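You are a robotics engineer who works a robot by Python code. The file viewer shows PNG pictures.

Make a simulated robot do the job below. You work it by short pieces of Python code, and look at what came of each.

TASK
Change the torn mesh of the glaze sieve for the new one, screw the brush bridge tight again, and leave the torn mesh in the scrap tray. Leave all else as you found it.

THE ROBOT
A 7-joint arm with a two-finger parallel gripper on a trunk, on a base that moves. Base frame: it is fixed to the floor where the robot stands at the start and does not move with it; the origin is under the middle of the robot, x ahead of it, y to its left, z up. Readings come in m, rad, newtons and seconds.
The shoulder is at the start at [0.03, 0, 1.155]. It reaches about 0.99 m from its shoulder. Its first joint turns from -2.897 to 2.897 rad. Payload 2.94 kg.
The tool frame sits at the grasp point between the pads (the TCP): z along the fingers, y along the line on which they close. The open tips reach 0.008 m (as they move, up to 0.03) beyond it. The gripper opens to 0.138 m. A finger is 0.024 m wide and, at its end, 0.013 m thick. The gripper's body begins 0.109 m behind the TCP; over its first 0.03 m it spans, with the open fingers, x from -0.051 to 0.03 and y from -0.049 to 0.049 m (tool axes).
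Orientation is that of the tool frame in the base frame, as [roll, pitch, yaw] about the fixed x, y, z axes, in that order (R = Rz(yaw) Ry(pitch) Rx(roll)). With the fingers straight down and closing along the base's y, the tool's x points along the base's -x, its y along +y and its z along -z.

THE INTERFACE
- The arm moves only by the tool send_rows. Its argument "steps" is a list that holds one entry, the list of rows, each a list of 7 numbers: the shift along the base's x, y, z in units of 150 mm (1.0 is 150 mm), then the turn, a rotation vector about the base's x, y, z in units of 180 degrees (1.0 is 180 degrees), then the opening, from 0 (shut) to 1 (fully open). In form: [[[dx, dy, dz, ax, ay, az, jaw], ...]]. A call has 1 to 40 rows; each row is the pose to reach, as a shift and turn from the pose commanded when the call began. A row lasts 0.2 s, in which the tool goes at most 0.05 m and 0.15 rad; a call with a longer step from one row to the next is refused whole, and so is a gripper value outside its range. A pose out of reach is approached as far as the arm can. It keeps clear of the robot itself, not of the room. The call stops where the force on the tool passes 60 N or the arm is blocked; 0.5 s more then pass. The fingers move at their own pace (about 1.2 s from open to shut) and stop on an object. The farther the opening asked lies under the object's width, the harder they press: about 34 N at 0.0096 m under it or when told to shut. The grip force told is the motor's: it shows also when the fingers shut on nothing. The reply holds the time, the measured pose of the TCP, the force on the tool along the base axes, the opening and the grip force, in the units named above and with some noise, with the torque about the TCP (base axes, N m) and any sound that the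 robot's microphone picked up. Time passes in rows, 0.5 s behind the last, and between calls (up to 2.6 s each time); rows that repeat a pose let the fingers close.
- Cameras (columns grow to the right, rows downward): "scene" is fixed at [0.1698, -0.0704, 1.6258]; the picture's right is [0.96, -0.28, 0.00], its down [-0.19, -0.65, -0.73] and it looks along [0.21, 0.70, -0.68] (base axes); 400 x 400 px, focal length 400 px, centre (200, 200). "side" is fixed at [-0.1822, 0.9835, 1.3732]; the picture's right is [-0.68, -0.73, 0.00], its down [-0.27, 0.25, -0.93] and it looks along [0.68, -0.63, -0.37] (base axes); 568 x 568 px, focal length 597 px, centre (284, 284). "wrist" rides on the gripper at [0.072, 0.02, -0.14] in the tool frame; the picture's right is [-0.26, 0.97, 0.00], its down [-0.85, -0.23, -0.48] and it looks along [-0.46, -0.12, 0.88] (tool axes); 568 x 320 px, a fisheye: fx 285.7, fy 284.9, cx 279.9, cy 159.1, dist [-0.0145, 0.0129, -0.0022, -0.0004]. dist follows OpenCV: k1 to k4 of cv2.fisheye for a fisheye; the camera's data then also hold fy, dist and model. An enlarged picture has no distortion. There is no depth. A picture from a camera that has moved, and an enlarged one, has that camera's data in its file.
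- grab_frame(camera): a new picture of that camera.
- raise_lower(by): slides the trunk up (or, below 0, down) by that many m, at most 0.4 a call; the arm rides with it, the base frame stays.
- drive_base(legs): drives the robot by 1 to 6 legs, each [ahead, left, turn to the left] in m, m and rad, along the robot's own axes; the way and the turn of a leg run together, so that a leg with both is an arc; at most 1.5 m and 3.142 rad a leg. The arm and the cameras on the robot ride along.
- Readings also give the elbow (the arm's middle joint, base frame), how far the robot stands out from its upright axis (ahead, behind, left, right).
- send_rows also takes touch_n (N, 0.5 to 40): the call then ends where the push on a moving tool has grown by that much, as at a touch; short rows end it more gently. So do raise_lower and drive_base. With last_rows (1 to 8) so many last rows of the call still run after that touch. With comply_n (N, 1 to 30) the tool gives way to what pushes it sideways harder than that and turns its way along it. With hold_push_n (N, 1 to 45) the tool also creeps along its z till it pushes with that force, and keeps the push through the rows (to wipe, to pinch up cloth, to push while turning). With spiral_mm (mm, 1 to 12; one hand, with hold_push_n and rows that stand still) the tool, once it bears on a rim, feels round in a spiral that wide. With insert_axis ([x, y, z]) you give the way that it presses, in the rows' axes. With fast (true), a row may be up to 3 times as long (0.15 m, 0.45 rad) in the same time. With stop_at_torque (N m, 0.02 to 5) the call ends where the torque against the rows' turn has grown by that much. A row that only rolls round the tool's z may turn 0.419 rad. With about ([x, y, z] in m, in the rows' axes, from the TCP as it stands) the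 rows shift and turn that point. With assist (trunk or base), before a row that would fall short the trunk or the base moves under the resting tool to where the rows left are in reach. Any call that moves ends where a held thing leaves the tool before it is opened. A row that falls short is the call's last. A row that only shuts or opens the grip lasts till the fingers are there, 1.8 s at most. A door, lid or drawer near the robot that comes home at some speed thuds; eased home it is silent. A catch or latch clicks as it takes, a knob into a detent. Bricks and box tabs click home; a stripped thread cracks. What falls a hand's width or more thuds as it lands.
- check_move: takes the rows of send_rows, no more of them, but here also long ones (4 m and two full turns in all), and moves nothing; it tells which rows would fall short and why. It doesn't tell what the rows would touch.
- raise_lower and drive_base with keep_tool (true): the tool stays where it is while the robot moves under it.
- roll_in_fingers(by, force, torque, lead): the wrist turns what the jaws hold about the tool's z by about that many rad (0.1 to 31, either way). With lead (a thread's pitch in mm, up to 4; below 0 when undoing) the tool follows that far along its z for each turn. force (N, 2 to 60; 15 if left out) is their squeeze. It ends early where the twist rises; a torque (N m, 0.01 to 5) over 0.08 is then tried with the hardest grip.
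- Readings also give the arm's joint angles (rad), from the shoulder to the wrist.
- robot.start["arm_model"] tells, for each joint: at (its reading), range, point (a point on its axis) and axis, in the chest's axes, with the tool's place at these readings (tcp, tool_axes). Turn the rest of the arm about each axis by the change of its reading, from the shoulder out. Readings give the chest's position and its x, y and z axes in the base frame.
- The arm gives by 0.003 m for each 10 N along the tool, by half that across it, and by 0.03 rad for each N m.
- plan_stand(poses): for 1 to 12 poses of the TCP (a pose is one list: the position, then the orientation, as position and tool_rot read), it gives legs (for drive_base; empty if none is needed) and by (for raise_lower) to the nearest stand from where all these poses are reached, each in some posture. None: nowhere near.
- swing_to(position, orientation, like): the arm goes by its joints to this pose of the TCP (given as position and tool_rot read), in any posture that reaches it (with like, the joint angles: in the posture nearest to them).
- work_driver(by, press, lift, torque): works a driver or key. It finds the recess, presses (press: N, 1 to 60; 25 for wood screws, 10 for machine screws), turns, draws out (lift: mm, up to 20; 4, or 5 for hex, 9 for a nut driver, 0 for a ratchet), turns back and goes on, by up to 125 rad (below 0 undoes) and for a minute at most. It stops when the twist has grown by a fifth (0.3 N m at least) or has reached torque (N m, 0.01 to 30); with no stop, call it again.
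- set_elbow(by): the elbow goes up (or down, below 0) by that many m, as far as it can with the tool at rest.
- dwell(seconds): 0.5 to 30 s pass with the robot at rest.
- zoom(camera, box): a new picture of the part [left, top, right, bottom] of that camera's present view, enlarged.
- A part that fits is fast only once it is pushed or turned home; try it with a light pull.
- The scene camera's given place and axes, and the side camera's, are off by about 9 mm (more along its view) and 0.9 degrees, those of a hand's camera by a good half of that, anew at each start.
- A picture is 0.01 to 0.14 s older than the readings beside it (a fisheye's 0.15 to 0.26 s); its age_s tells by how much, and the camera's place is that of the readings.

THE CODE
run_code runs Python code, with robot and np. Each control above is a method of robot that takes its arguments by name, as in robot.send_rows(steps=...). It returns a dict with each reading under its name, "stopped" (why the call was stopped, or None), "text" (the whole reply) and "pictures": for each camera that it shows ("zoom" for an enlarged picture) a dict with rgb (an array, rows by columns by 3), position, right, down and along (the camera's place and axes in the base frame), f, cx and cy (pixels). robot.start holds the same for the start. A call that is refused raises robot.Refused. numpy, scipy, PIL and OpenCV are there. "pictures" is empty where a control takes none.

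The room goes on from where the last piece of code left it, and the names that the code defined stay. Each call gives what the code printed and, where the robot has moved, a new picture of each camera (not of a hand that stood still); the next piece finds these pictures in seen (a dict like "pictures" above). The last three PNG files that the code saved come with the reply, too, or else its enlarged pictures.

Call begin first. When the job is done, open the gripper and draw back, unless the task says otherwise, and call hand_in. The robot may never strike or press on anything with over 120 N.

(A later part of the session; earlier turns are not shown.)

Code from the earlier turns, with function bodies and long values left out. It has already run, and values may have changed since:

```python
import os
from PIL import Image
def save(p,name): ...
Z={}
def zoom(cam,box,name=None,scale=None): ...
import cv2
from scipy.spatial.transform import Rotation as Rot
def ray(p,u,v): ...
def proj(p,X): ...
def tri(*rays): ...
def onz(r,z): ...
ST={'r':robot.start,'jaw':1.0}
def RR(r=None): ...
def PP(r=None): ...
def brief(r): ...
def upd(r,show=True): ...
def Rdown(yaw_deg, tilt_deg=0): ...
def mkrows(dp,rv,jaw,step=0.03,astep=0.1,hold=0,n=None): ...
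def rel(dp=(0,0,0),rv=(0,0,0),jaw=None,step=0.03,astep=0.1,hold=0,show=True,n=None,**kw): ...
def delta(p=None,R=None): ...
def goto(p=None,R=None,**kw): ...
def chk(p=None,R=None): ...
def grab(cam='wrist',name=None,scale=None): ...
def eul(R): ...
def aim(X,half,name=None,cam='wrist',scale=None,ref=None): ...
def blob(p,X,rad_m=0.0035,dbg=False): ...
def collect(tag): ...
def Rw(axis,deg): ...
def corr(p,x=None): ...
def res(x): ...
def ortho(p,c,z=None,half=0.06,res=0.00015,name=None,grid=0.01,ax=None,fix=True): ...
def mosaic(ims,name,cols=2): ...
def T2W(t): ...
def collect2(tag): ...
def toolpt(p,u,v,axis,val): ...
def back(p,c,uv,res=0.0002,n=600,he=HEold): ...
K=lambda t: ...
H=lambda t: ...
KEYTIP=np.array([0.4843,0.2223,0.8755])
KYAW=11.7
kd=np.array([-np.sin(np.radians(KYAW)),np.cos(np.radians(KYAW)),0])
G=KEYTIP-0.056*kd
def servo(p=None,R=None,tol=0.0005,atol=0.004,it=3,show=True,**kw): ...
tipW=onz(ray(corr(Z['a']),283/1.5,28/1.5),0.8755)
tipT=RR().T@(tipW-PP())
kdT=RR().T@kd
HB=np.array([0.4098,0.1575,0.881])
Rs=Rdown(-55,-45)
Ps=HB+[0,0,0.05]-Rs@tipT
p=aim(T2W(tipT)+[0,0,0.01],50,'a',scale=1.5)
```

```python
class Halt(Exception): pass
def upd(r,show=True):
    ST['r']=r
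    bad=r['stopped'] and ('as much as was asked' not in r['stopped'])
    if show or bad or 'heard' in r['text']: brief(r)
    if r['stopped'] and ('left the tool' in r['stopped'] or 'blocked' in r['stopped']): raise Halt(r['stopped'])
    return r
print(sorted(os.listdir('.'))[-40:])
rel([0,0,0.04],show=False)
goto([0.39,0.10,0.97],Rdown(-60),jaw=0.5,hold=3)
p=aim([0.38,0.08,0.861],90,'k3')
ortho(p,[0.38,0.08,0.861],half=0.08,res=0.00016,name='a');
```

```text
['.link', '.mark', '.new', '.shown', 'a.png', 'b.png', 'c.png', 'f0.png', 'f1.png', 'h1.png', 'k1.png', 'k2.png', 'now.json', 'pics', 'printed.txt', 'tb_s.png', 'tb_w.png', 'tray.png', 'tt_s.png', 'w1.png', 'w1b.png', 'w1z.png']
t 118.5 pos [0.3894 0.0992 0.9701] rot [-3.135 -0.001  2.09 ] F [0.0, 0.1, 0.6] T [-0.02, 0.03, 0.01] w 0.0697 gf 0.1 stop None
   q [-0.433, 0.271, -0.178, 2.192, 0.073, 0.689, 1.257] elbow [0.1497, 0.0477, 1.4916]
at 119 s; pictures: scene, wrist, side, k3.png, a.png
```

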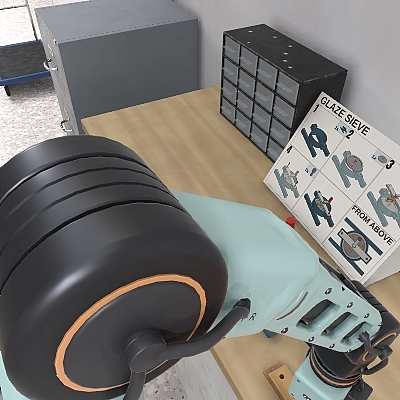

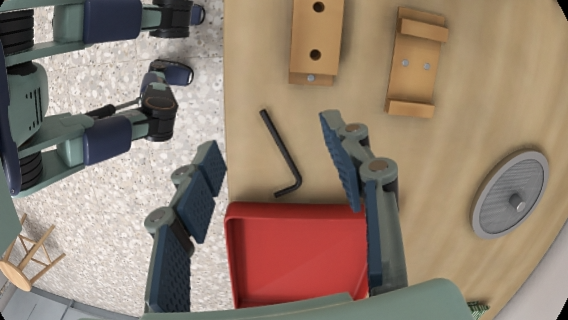

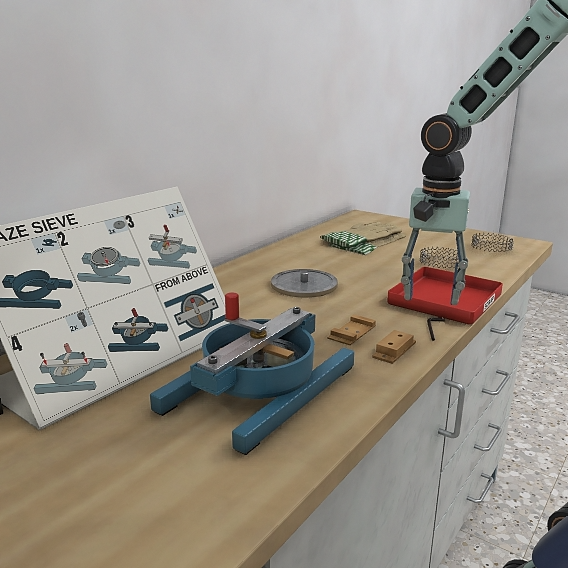

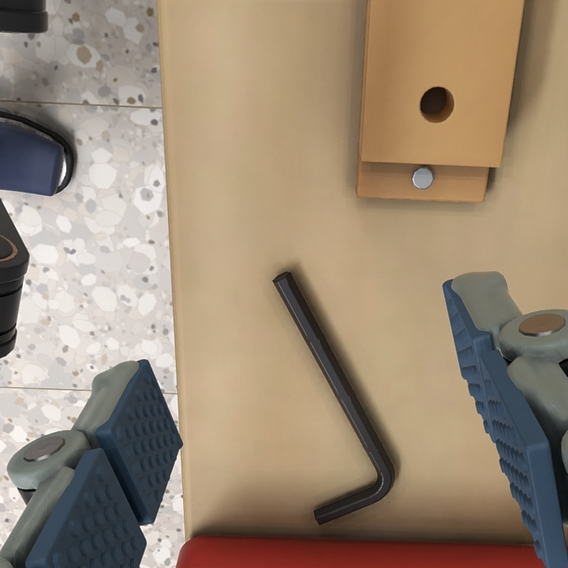

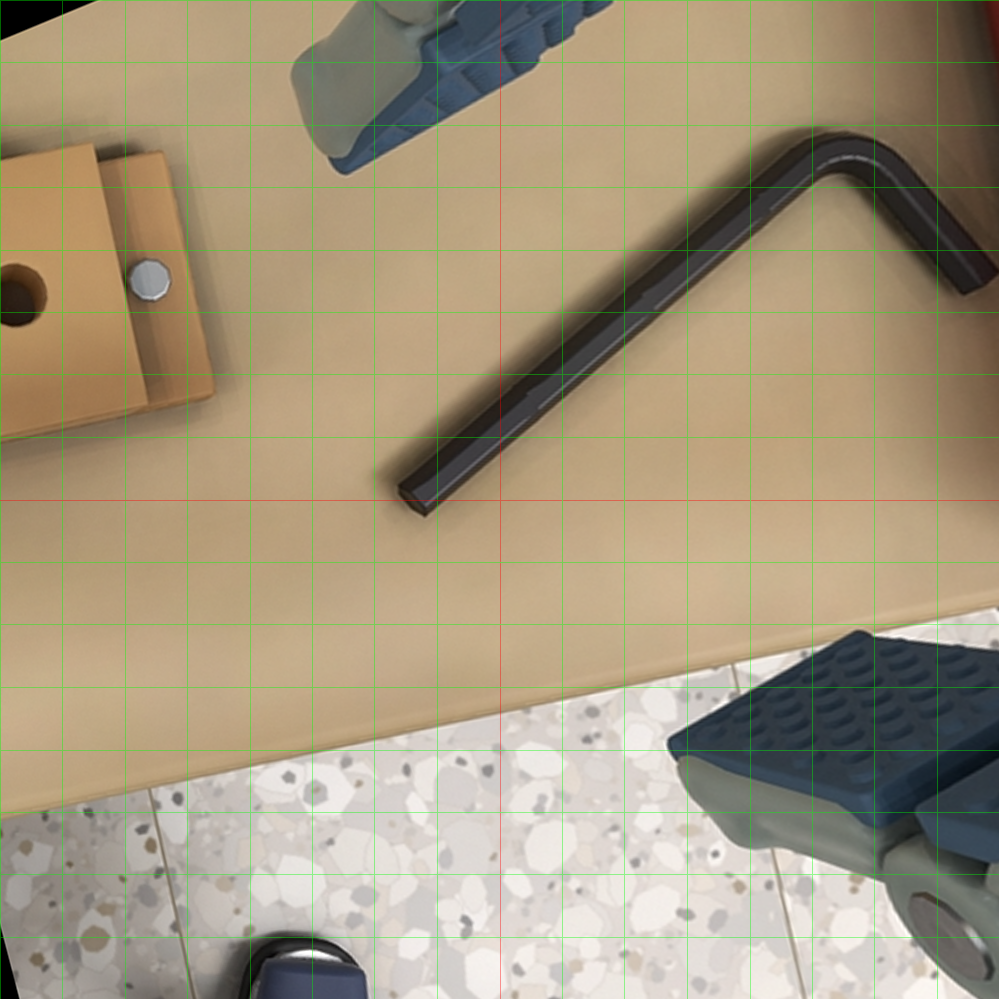

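```python
fs=sorted(f for f in os.listdir('pics') if 'wrist' in f and f.endswith('.png'))
print(fs[-12:])
ims=[cv2.resize(np.array(Image.open('pics/'+f).convert('RGB'))[60:220,220:350],None,fx=3,fy=3,interpolation=cv2.INTER_CUBIC) for f in fs[-9:]]
mosaic(ims,'a',cols=3)
```

```text
['202_wrist.png', '208_wrist.png', '212_wrist.png', '214_wrist.png', '218_wrist.png', '222_wrist.png', '226_wrist.png', '230_wrist.png', '235_wrist.png', '239_wrist.png', '242_wrist.png', '244_wrist.png']
at 119 s; pictures: a.png
```

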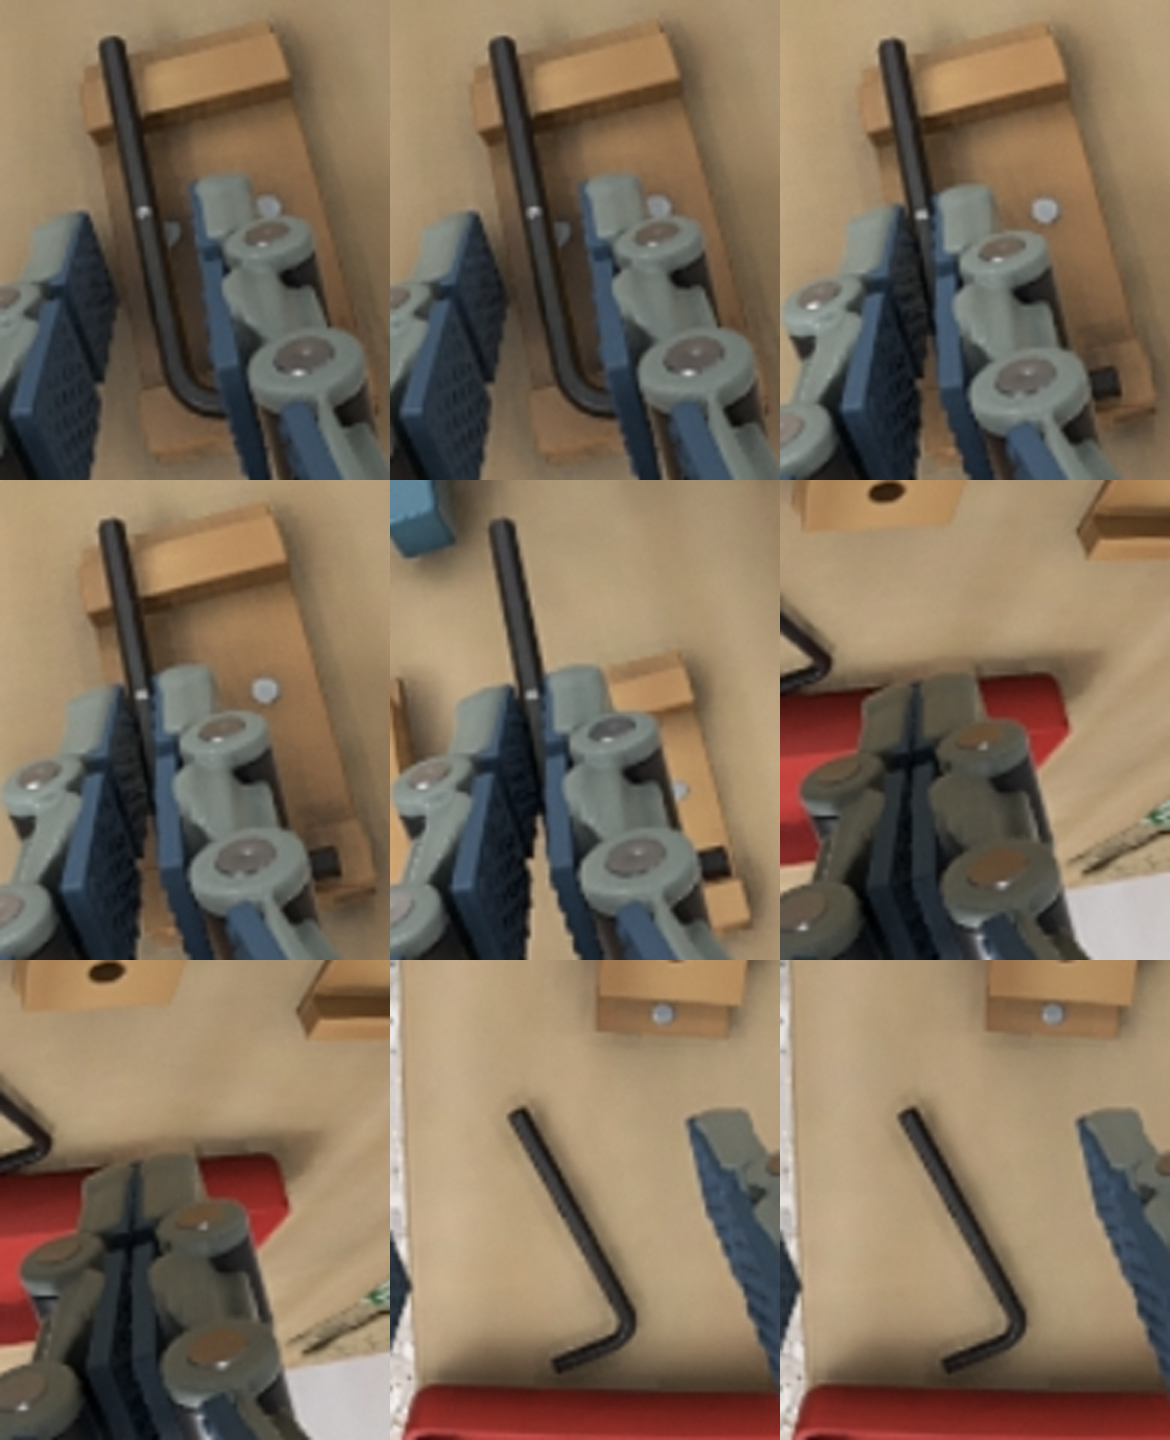

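```python
KY2=40.2
kd2=np.array([-np.sin(np.radians(KY2)),np.cos(np.radians(KY2)),0])
tip2=np.array([0.380,0.0941,0.861]); G2=tip2-0.056*kd2
R2=Rdown(-90+KY2)
P2=G2+[0,0,0.026]-0.001*R2[:,1]
goto(P2+[0,0,0.03],R2,jaw=0.13,hold=2,show=False)
servo(P2+[0,0,0.012],R2)
dp,_=delta(P2+[0,0,-0.003]); rel(dp,step=0.001,touch_n=2.0)
p=aim(G2,70,'a',scale=1.5); aim(G2+[0,0,0.01],40,'b',cam='side',scale=1.5);
print(proj(corr(p),G2)*1.5,RR().T@(G2-PP()))
```

```text
t 121.9 pos [0.4134 0.0508 0.8988] rot [-3.137  0.001  2.269] F [0.8, -0.6, -0.6] T [-0.01, 0.04, -0.02] w 0.018 gf 0.1 stop None
   q [-0.251, 0.468, -0.133, 2.182, 0.117, 0.501, 0.902] elbow [0.2192, 0.0444, 1.4625]
   err mm [ 1.9818 -0.118   0.2   ] deg [ 0.2133 -0.1644  0.196 ]
t 124.7 pos [0.4162 0.051  0.8885] rot [-3.137  0.001  2.269] F [-0.8, -0.5, 0.3] T [0.0, -0.01, -0.02] w 0.018 gf 0.1 stop stopped in row 11: the force on the tool changed by as much as was asked; the commanded pose now lies on the row's line, as far along as the tool got
   q [-0.248, 0.492, -0.127, 2.176, 0.122, 0.48, 0.899] elbow [0.2235, 0.0454, 1.4585]
[374.1624 464.121 ] [0.0003 0.0003 0.0275]
at 125 s; pictures: scene, wrist, side, a.png, b.png
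```

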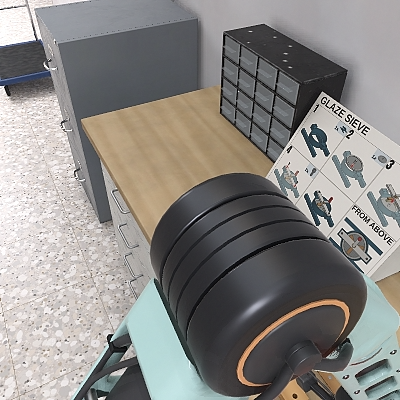

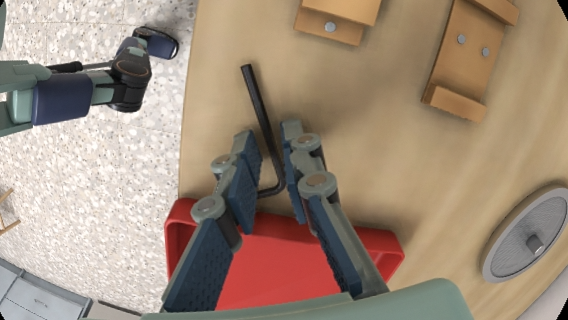

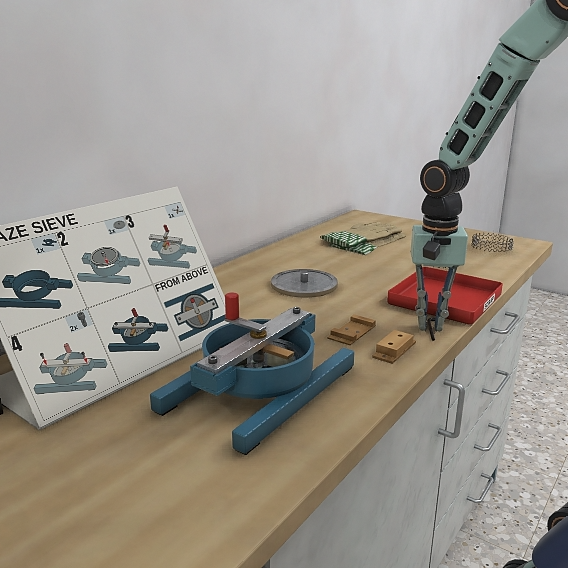

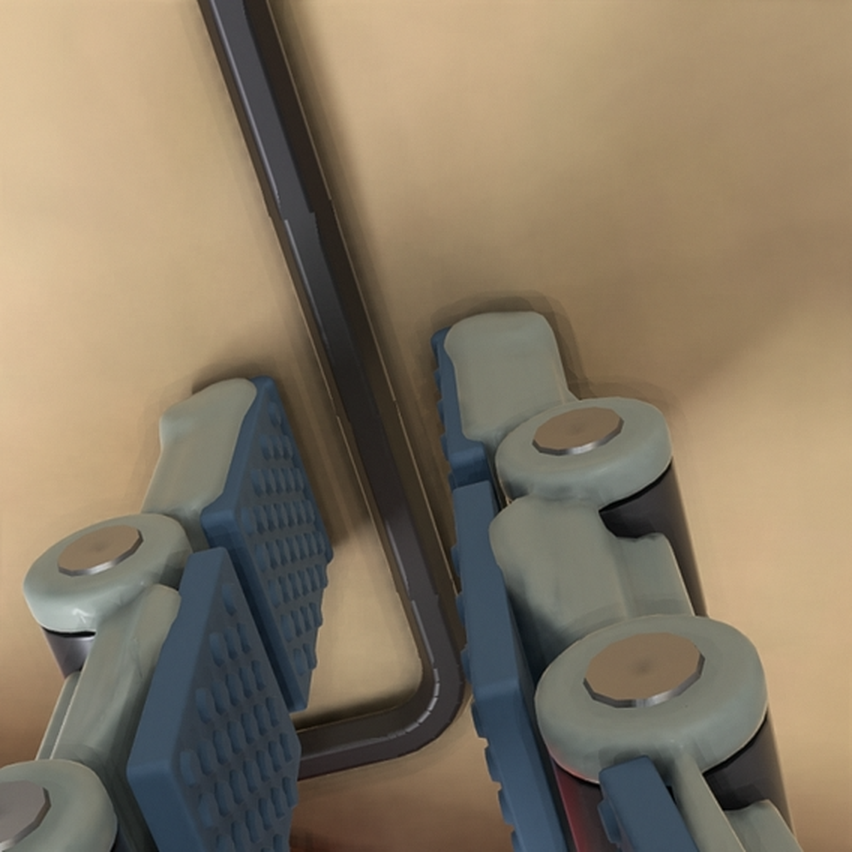

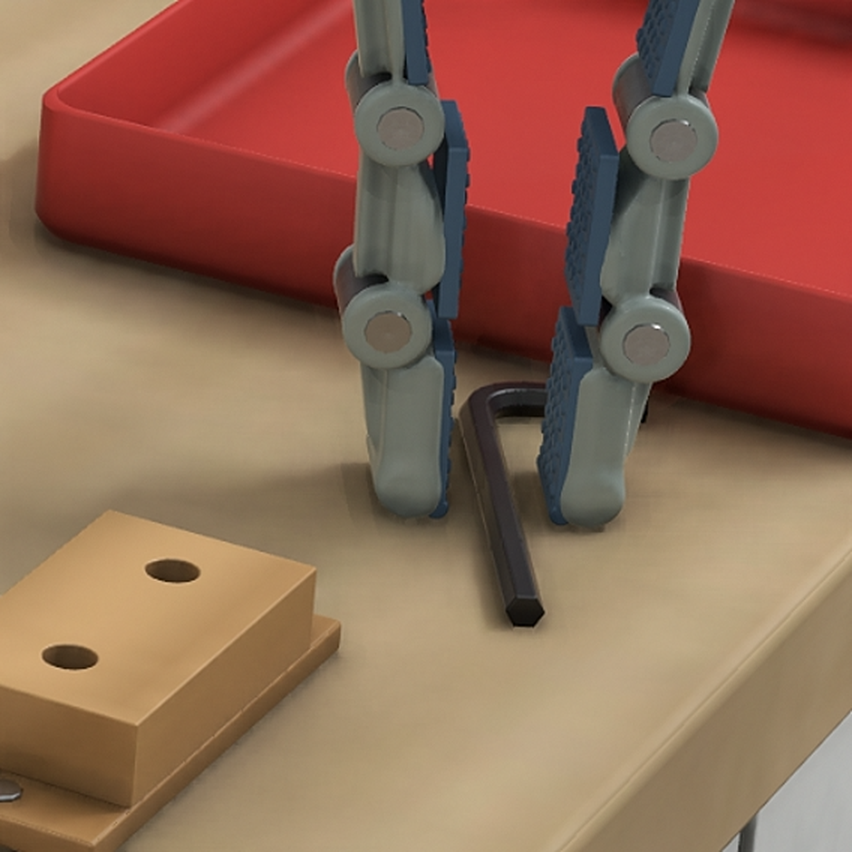

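```python
W=0.1382
rel(jaw=0.0095/W,hold=2)
rel([0,0,-0.004],step=0.0005,touch_n=2.5)
rel([0,0,-0.0005],jaw=0.0035/W,hold=4)
p=aim(G2,70,'a',scale=1.5); aim(G2+[0,0,0.01],30,'b',cam='side',scale=1.5);
```

```text
t 125.6 pos [0.416  0.0507 0.8884] rot [-3.137  0.001  2.269] F [0.2, -0.4, -0.3] T [-0.02, -0.02, 0.01] w 0.01 gf 0.1 stop None
   q [-0.248, 0.492, -0.127, 2.178, 0.122, 0.48, 0.899] elbow [0.2235, 0.0454, 1.4585]
t 126.8 pos [0.4155 0.0507 0.8885] rot [-3.137  0.001  2.269] F [0.1, 0.0, -0.1] T [-0.01, 0.02, -0.01] w 0.01 gf 0.1 stop stopped in row 4: the force on the tool changed by as much as was asked; the commanded pose now lies on the row's line, as far along as the tool got
   q [-0.246, 0.494, -0.127, 2.178, 0.124, 0.478, 0.897] elbow [0.2263, 0.0451, 1.4574]
t 128.2 pos [0.4142 0.0516 0.8878] rot [-3.137  0.003  2.269] F [0.2, -0.6, 2.5] T [0.0, -0.01, 0.01] w 0.0077 gf 14.4 stop None
   q [-0.248, 0.494, -0.127, 2.182, 0.124, 0.475, 0.899] elbow [0.2264, 0.0424, 1.4546]
at 128 s; pictures: scene, wrist, side, a.png, b.png
```

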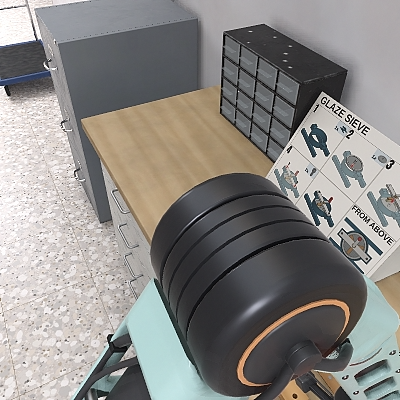

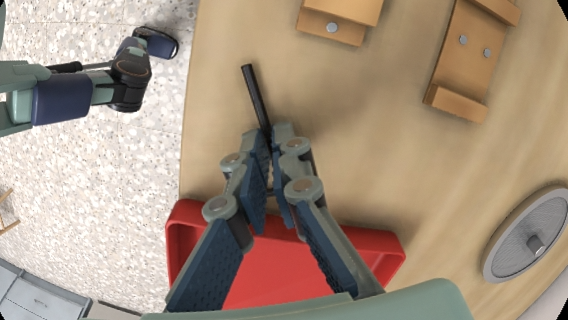

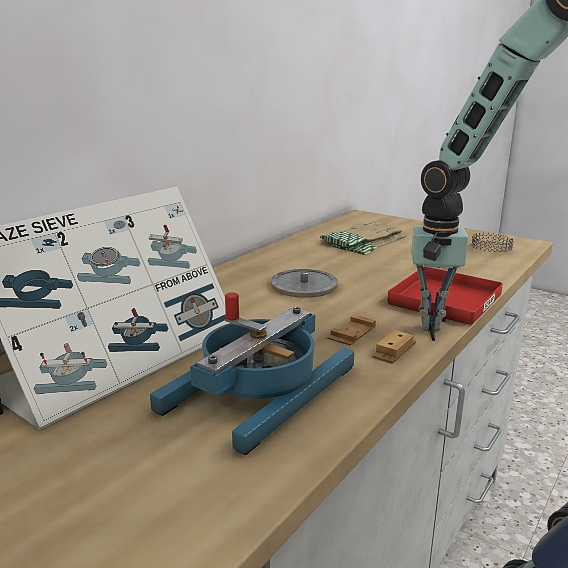

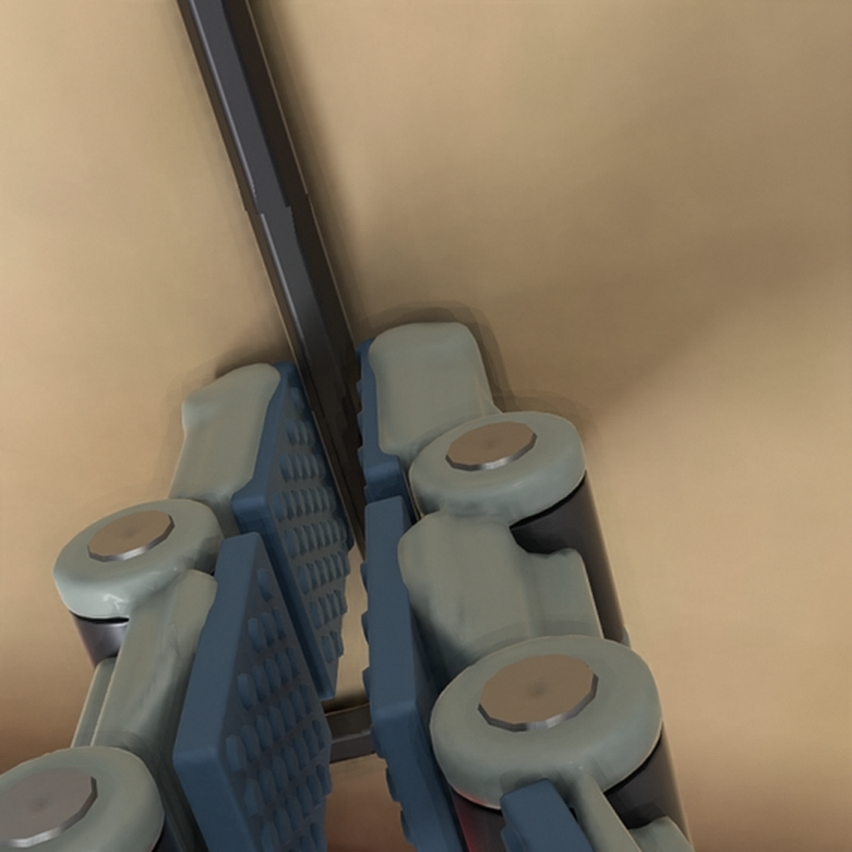

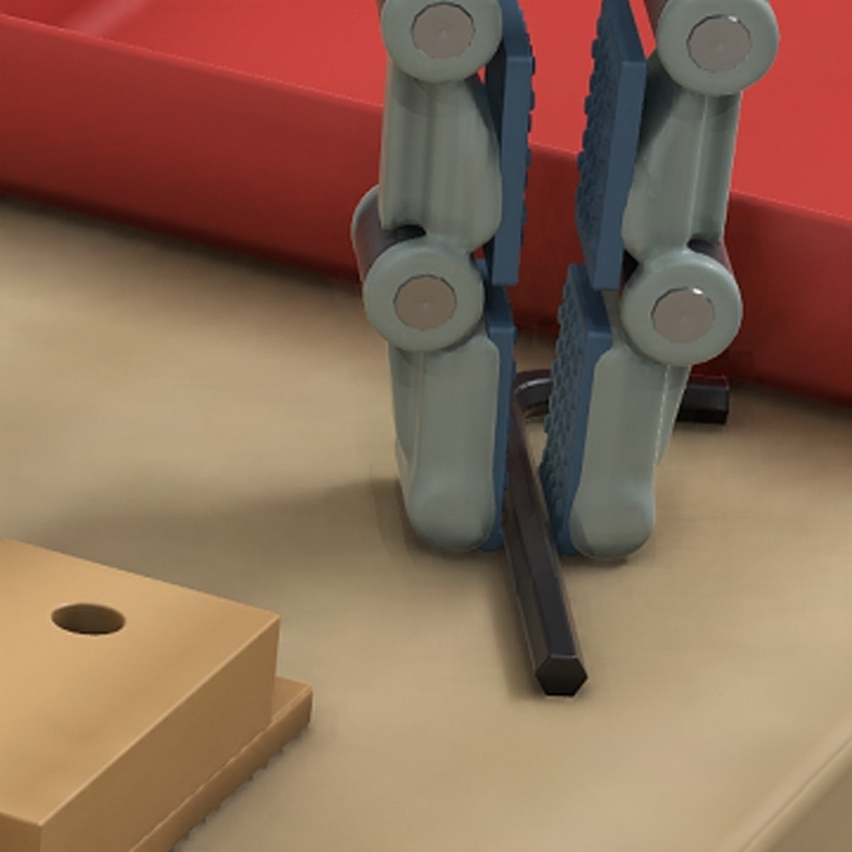

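```python
p=Z['a']
G2T=RR().T@(G2-PP()); print(G2T)
tip2T=RR().T@(tip2-PP()); print(tip2T)
rel([0,0,0.007],step=0.002,hold=5)
aim(T2W([0.01,0,0.028]),70,'a',scale=1); aim(T2W([0,0,0.02]),30,'b',cam='side',scale=1);
```

```text
[-0.0014  0.0014  0.0268]
[0.0546 0.0012 0.0266]
t 130.1 pos [0.4171 0.0505 0.8946] rot [-3.137  0.001  2.269] F [-0.5, 0.8, 0.0] T [0.01, 0.0, 0.0] w 0.0077 gf 14.0 stop None
   q [-0.251, 0.478, -0.131, 2.178, 0.12, 0.494, 0.901] elbow [0.2206, 0.0467, 1.4586]
at 130 s; pictures: scene, wrist, side, a.png, b.png
```

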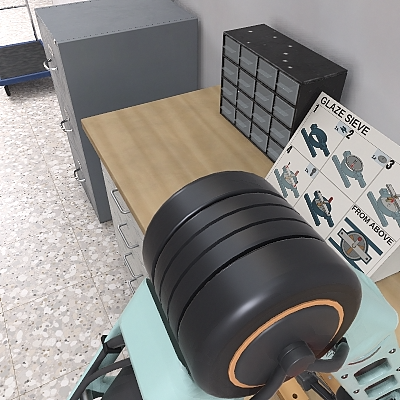

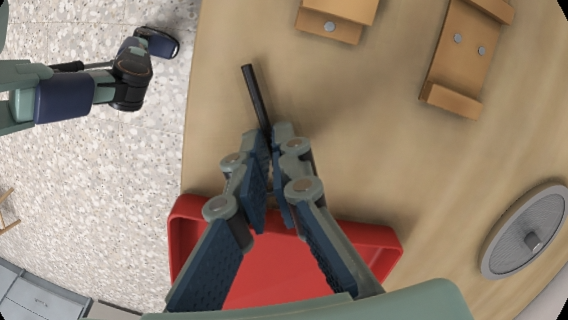

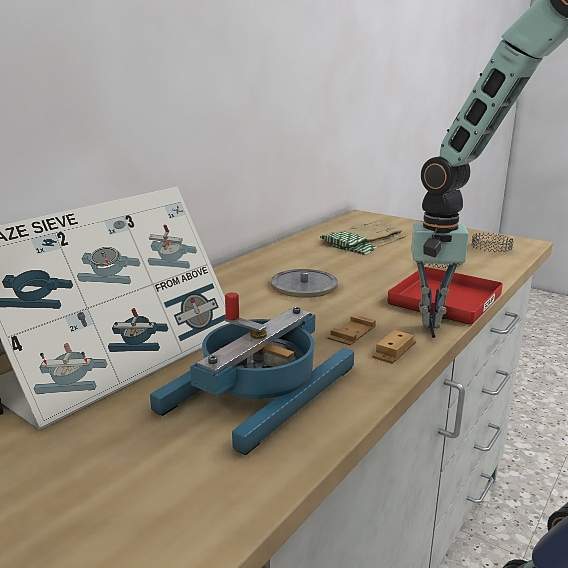

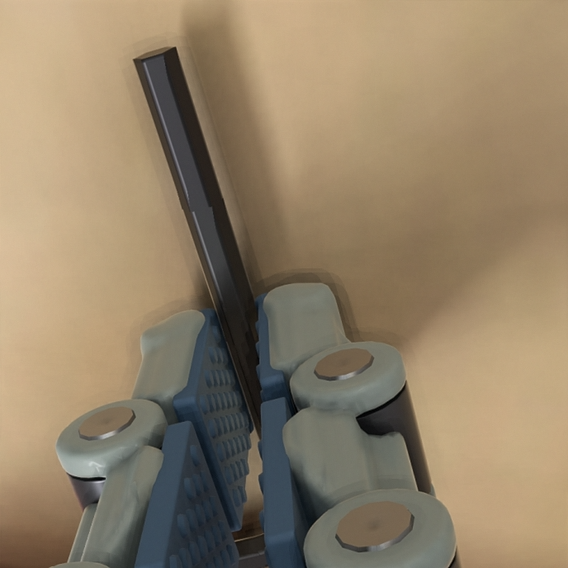

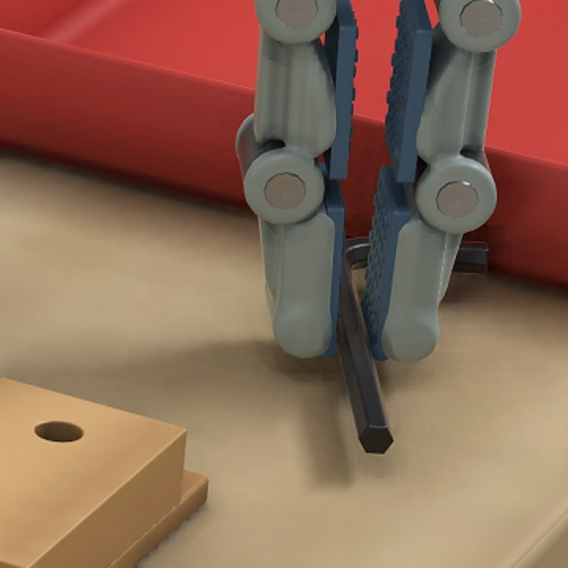

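```python
kn=np.array([np.cos(np.radians(KYAW)),np.sin(np.radians(KYAW)),0])
R3=Rdown(-90+KYAW)
TIPM=KEYTIP+0.030*kn+0.001*kd
P3=TIPM-R3@tip2T; print(P3)
rel([0.015,0.008,0.004],step=0.006,show=False)
rel([0,0,0.022],step=0.006,show=False)
goto(P3+[0,0,0.018],R3,step=0.012,astep=0.05,hold=1)
servo(P3+[0,0,0.005],R3)
p=aim(T2W([0.01,0,0.028]),80,'a',scale=1.5); aim(T2W([0,0,0.02]),40,'b',cam='side',scale=1.5);
```

```text
[0.5233 0.1756 0.9021]
t 135.4 pos [0.5239 0.1766 0.9205] rot [3.134 0.004 1.777] F [0.5, -0.1, 0.5] T [0.0, -0.01, 0.01] w 0.0077 gf 13.4 stop None
   q [-0.527, 0.686, -0.248, 1.686, 0.216, 0.789, 1.545] elbow [0.2565, 0.1188, 1.412]
t 137.4 pos [0.5238 0.1747 0.9075] rot [ 3.141 -0.002  1.769] F [-0.6, 0.2, -0.1] T [0.0, -0.02, 0.03] w 0.0077 gf 13.9 stop None
   q [-0.518, 0.707, -0.243, 1.688, 0.227, 0.773, 1.541] elbow [0.2588, 0.1224, 1.4074]
   err mm [-0.4699  0.9247 -0.3692] deg [-0.1191  0.0104  0.3438]
at 137 s; pictures: scene, wrist, side, a.png, b.png
```

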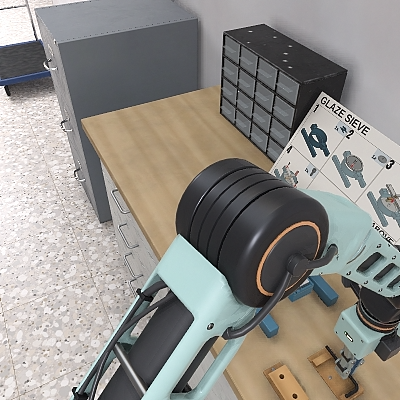

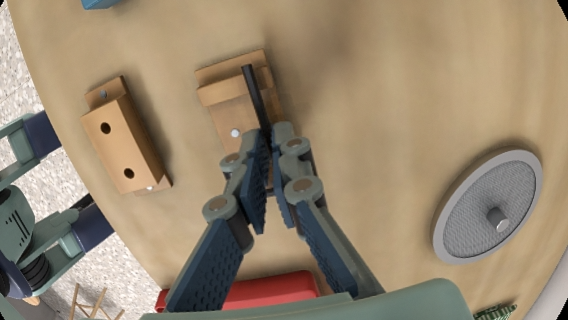

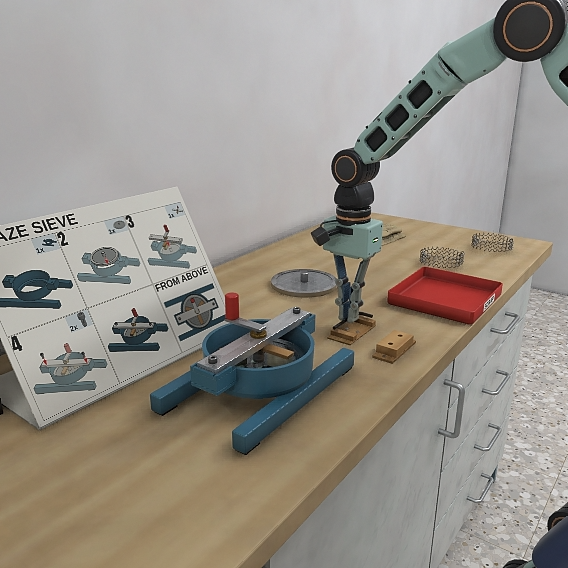

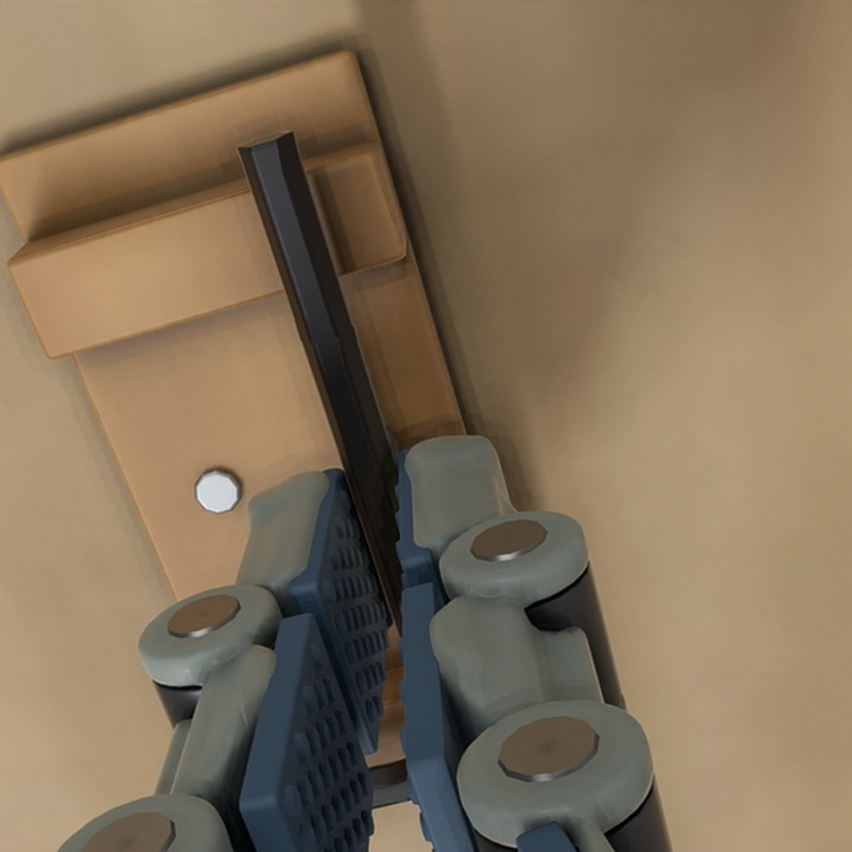

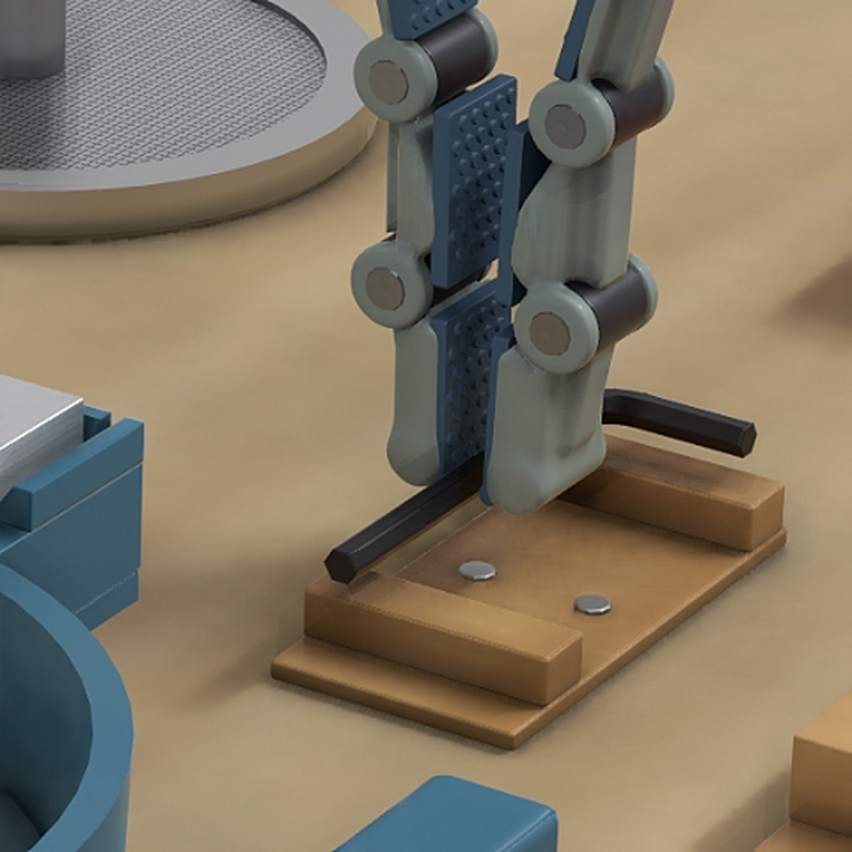

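```python
rel(0.002*kd+[0,0,-0.001],hold=1,show=False)
rel([0,0,-0.008],step=0.0005,touch_n=2.0)
aim(T2W([0,0,0.02]),40,'b',cam='side',scale=1.5)
rel(jaw=0.016/W,hold=3)
rel([0,0,0.04],step=0.01,show=False)
goto([0.515,0.18,0.95],jaw=0.6,hold=3,show=False)
p=aim([0.51,0.18,0.8755],80,'k2')
ortho(p,[0.51,0.18,0.8755],res=0.00012,name='a');
```

```text
t 140.8 pos [0.523  0.1763 0.9023] rot [-3.14  -0.002  1.769] F [-0.4, -0.1, 0.4] T [-0.01, 0.01, 0.02] w 0.0077 gf 14.1 stop stopped in row 11: the force on the tool changed by as much as was asked; the commanded pose now lies on the row's line, as far along as the tool got
   q [-0.52, 0.719, -0.241, 1.686, 0.23, 0.763, 1.545] elbow [0.2608, 0.1225, 1.4024]
t 142.0 pos [0.5229 0.1763 0.9023] rot [-3.14  -0.002  1.769] F [0.3, 0.1, 0.1] T [-0.01, -0.01, -0.03] w 0.0155 gf 0.1 stop None
   q [-0.52, 0.719, -0.241, 1.686, 0.23, 0.763, 1.545] elbow [0.2608, 0.1225, 1.4024]
at 144 s; pictures: scene, wrist, side, b.png, k2.png, a.png
```

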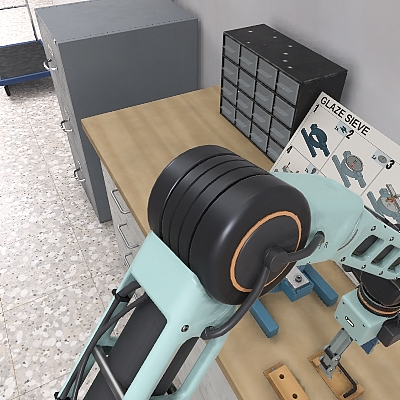

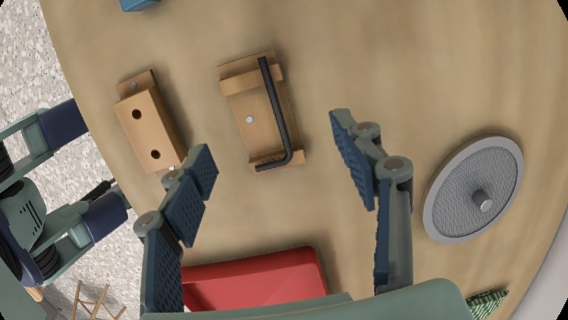

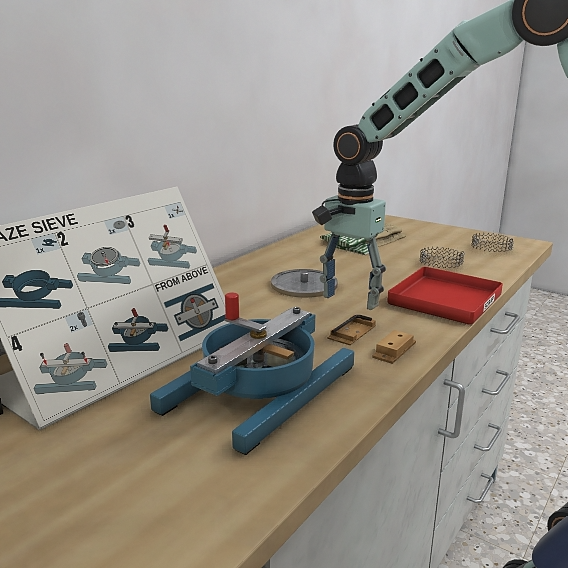

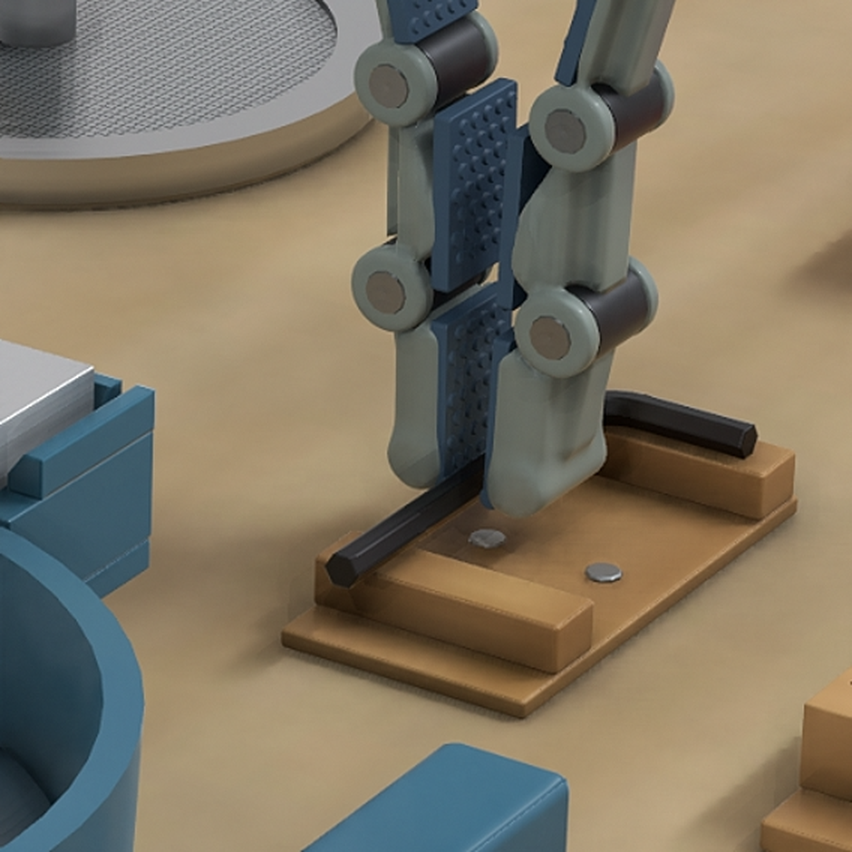

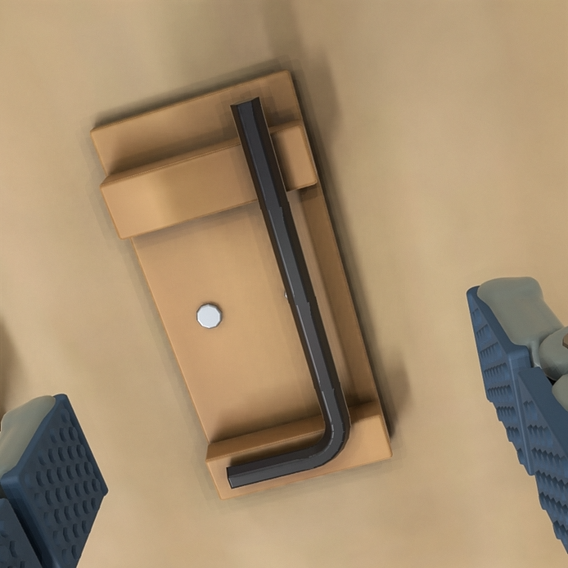

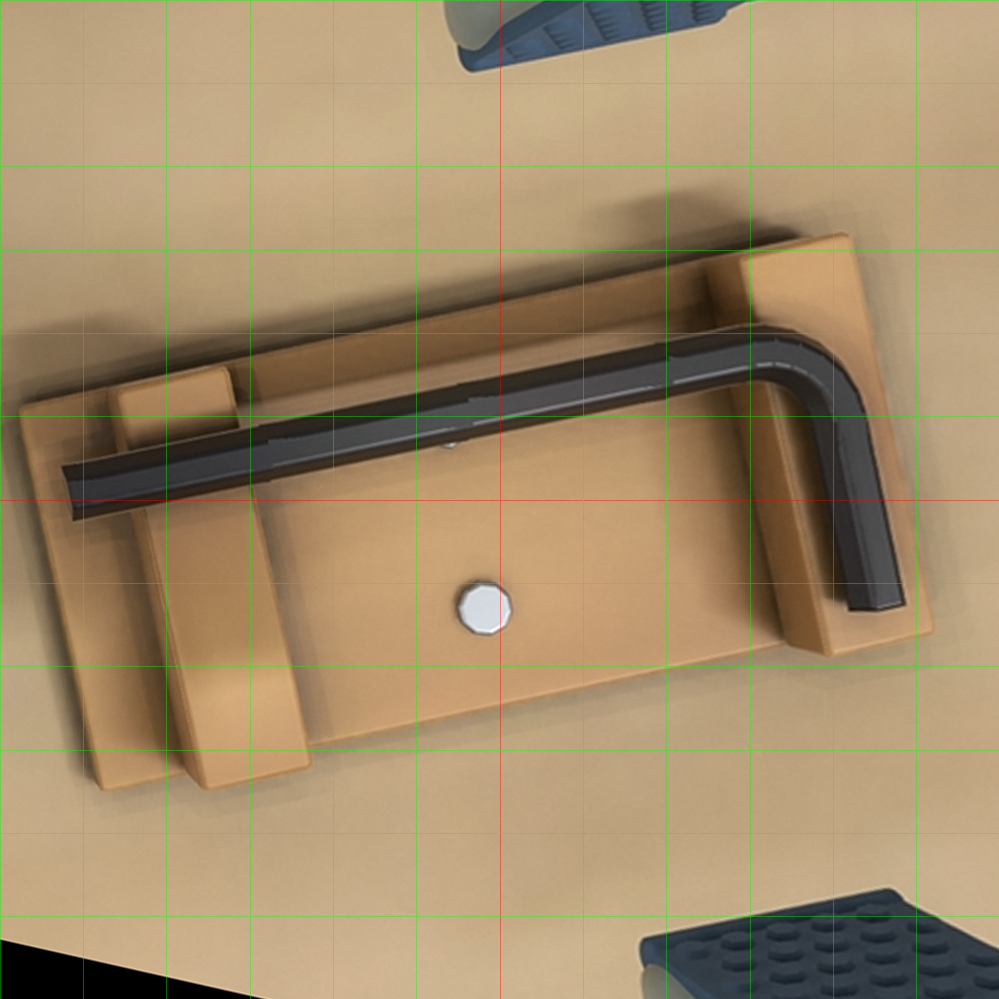

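```python
KT=np.array([0.51+0.0009,0.18+0.0517,0.8755]); KY=np.degrees(np.arctan2(492-357,740-68)); print(KT,KY)
def chkpath(poses):
    rows=[];p0=PP();R0=RR();pa,Ra=p0,R0
    for p,R in poses:
        p=np.array(p,float); rv=Rot.from_matrix(R@Ra.T).as_rotvec()
        n=max(1,int(np.ceil(np.linalg.norm(rv)/0.3)),int(np.ceil(np.linalg.norm(p-pa)/0.08)))
        for i in range(1,n+1):
            Ri=Rot.from_rotvec(rv*i/n).as_matrix()@Ra
            rows.append(list(map(float,np.r_[(pa+(p-pa)*i/n-p0)/0.15,Rot.from_matrix(Ri@R0.T).as_rotvec()/np.pi,ST['jaw']])))
        pa,Ra=p,R
    r=robot.check_move(steps=[rows]); print(len(rows),r['text'])
for yaw in [120,135,150,165,180,195,215]:
    Rh=Rdown(yaw,90); Ph=HB+[0,0,0.052]-0.017*Rh[:,2]
    print(yaw,end=' ')
    chkpath([([0.52,0.17,0.96],Rdown(10)),([0.52,0.17,0.96],Rdown(101)),(Ph+[0.03,0,0.06],Rdown(yaw,45)),(Ph+[0,0,0.04],Rh),(Ph,Rh)])
for yaw in [-20,0,12,30]:
    Rh=Rdown(yaw,-90); Ph=HB+[0,0,0.052]-0.017*Rh[:,2]
    print('D',yaw,end=' ')
    chkpath([(Ph+[0.03,0,0.06],Rdown(yaw,-45)),(Ph+[0,0,0.04],Rh),(Ph,Rh)])
```

```text
[0.5109 0.2317 0.8755] 11.359113388562095
120 19 would fall short: row 13, 14, 15, 16, 17, 18, 19 (row 13: joint 7 at its end (1 is at the shoulder); short by 0.004 m and 0.89 rad; another posture of the arm reaches the last pose; with assist the robot looks for a place from which the rows are in reach)
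135 20 would fall short: row 13, 14, 15, 16, 17, 18, 19, 20 (row 13: joint 7 at its end (1 is at the shoulder); short by 0.003 m and 0.838 rad; another posture of the arm reaches the last pose; with assist the robot looks for a place from which the rows are in reach)
150 20 would fall short: row 13, 14, 15, 16, 17, 18, 19, 20 (row 13: joint 7 at its end (1 is at the shoulder); short by 0.003 m and 0.75 rad; another posture of the arm reaches the last pose; with assist the robot looks for a place from which the rows are in reach)
165 21 would fall short: row 13, 14, 15, 16, 17, 18, 19, 20, 21 (row 13: joint 7 at its end (1 is at the shoulder); short by 0.002 m and 0.733 rad; another posture of the arm reaches the last pose; with assist the robot looks for a place from which the rows are in reach)
180 22 would fall short: row 13, 14, 15, 16, 18, 19, 20, 21, 22 (row 13: joint 7 at its end (1 is at the shoulder); short by 0.002 m and 0.716 rad; no clear posture reaches the last pose from here; it does with the base -0.071 m ahead and 0.071 to the left; it does with the tool turned by [0.0, -0.192, -0.192] rad about the base axes; with assist the robot looks for a place from which the rows are in reach)
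195 22 would fall short: row 13, 14, 15, 18, 19, 20, 21, 22 (row 13: joint 7 at its end (1 is at the shoulder); short by 0.002 m and 0.663 rad; no clear posture reaches the last pose from here; it does with the base -0.071 m ahead and 0.071 to the left; it does with the tool turned by [0.052, -0.175, 0.192] rad about the base axes; with assist the robot looks for a place from which the rows are in reach)
215 23 would fall short: row 13, 14, 15, 19, 20, 21, 22, 23 (row 13: joint 7 at its end (1 is at the shoulder); short by 0.002 m and 0.646 rad; the last pose is in reach with the trunk moved by 0.05 m; with assist the robot looks for a place from which the rows are in reach)
D -20 9 would fall short: row 8, 9 (row 8: joint 6, 7 at its end (1 is at the shoulder); short by 0.013 m and 0.262 rad; another posture of the arm reaches the last pose; with assist the robot looks for a place from which the rows are in reach)
D 0 10 would fall short: row 6, 7, 8, 9, 10 (row 6: joint 4 at its end (1 is at the shoulder); short by 0.005 m and 0.052 rad; no clear posture reaches the last pose from here; it does with the base -0.071 m ahead and 0.071 to the left; it does with the tool turned by [0.0, 0.0, -0.262] rad about the base axes; with assist the robot looks for a place from which the rows are in reach)
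D 12 10 would fall short: row 6, 7, 8, 9, 10 (row 6: joint 4 at its end (1 is at the shoulder); short by 0.012 m and 0.192 rad; no clear posture reaches the last pose from here; it does with the base -0.071 m ahead and 0.071 to the left; it does with the tool turned by [0.035, -0.175, 0.192] rad about the base axes; with assist the robot looks for a place from which the rows are in reach)
D 30 11 would fall short: row 7, 8, 9, 10, 11 (row 7: joint 4 at its end (1 is at the shoulder); short by 0.018 m and 0.297 rad; the last pose is in reach with the trunk moved by 0.05 m; with assist the robot looks for a place from which the rows are in reach)
at 144 s; pictures: scene, wrist, side
```

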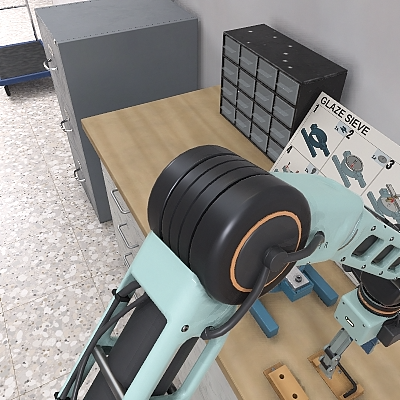

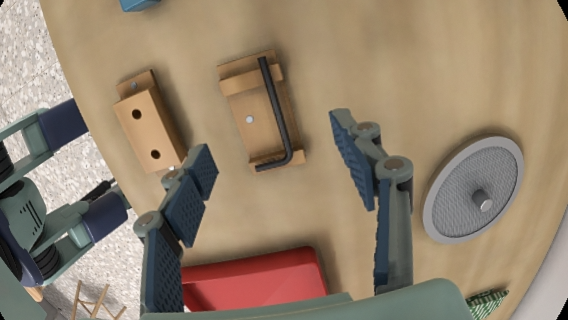

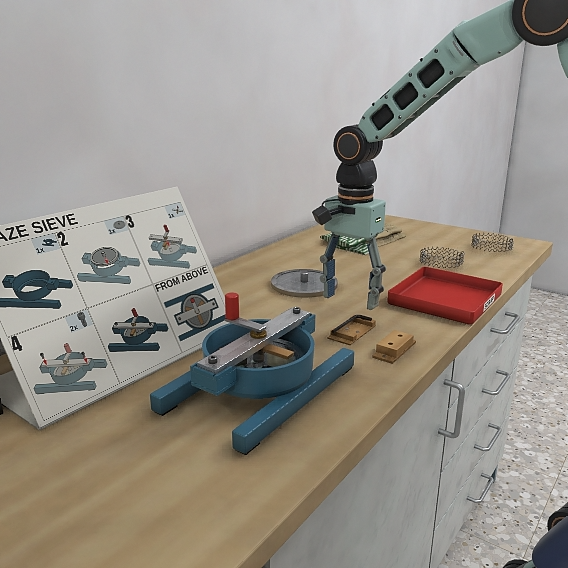

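```python
goto([0.52,0.17,0.96],Rdown(10),jaw=0.13,show=False,astep=0.14)
goto([0.52,0.17,0.96],Rdown(90+KY),astep=0.14,hold=2)
for yaw in [100,110,120,135,150,165,180]:
    Rh=Rdown(yaw,90); Ph=HB+[0,0,0.052]-0.017*Rh[:,2]
    print(yaw,end=' ')
    chkpath([(Ph+[0.03,0,0.06],Rdown(yaw,45)),(Ph+[0,0,0.04],Rh),(Ph,Rh)])
AM=robot.start['arm_model']
def fk(q,chest=None):
    chest=np.array(ST['r']['chest position']) if chest is None else np.array(chest)
    Rm=np.eye(3);t=np.zeros(3);pts=[]
    for i in range(7):
        a=np.array(AM['axis'][i]);p=np.array(AM['point'][i])
        pts.append(Rm@p+t+chest)
        Ri=Rot.from_rotvec(a/np.linalg.norm(a)*(q[i]-AM['at'][i])).as_matrix()
        t=Rm@(p-Ri@p)+t; Rm=Rm@Ri
    return Rm@np.array(AM['tcp'])+t+chest,Rm@np.array(AM['tool_axes']).T,np.array(pts)
print(fk(ST['r']['joint angles']),PP(),RR())
```

```text
t 149.8 pos [0.5181 0.1707 0.9613] rot [ 3.139  0.001 -1.379] F [-0.7, 0.1, 0.2] T [0.01, 0.02, 0.0] w 0.0177 gf 0.1 stop None
   q [0.003, 0.641, 0.464, 1.682, -0.347, 0.902, -1.166] elbow [0.269, 0.0135, 1.4232]
100 7 every row is in reach
110 7 every row is in reach
120 7 every row is in reach
135 8 every row is in reach
150 8 every row is in reach
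165 9 every row is in reach
180 10 would fall short: row 6, 7, 8, 9, 10 (row 6: joint 4 at its end (1 is at the shoulder); short by 0.005 m and 0.052 rad; no clear posture reaches the last pose from here; it does with the base -0.071 m ahead and 0.071 to the left; it does with the tool turned by [0.0, -0.192, -0.192] rad about the base axes; with assist the robot looks for a place from which the rows are in reach)
(array([0.5184, 0.1703, 0.9616]), array([[ 0.1932, -0.9812, -0.0009],
       [-0.9811, -0.1932,  0.0005],
       [-0.0006,  0.0008, -1.    ]]), array([[ 0.0292, -0.0011,  1.0152],
       [ 0.0292, -0.0011,  1.1552],
       [ 0.0938, -0.0013,  1.2417],
       [ 0.269 ,  0.0135,  1.4255],
       [ 0.3646,  0.0647,  1.3812],
       [ 0.5186,  0.1701,  1.2335],
       [ 0.5186,  0.1702,  1.1635]])) [0.5181 0.1707 0.9613] [[ 0.1906 -0.9817 -0.0027]
 [-0.9817 -0.1906  0.0005]
 [-0.001   0.0026 -1.    ]]
at 150 s; pictures: scene, wrist, side
```

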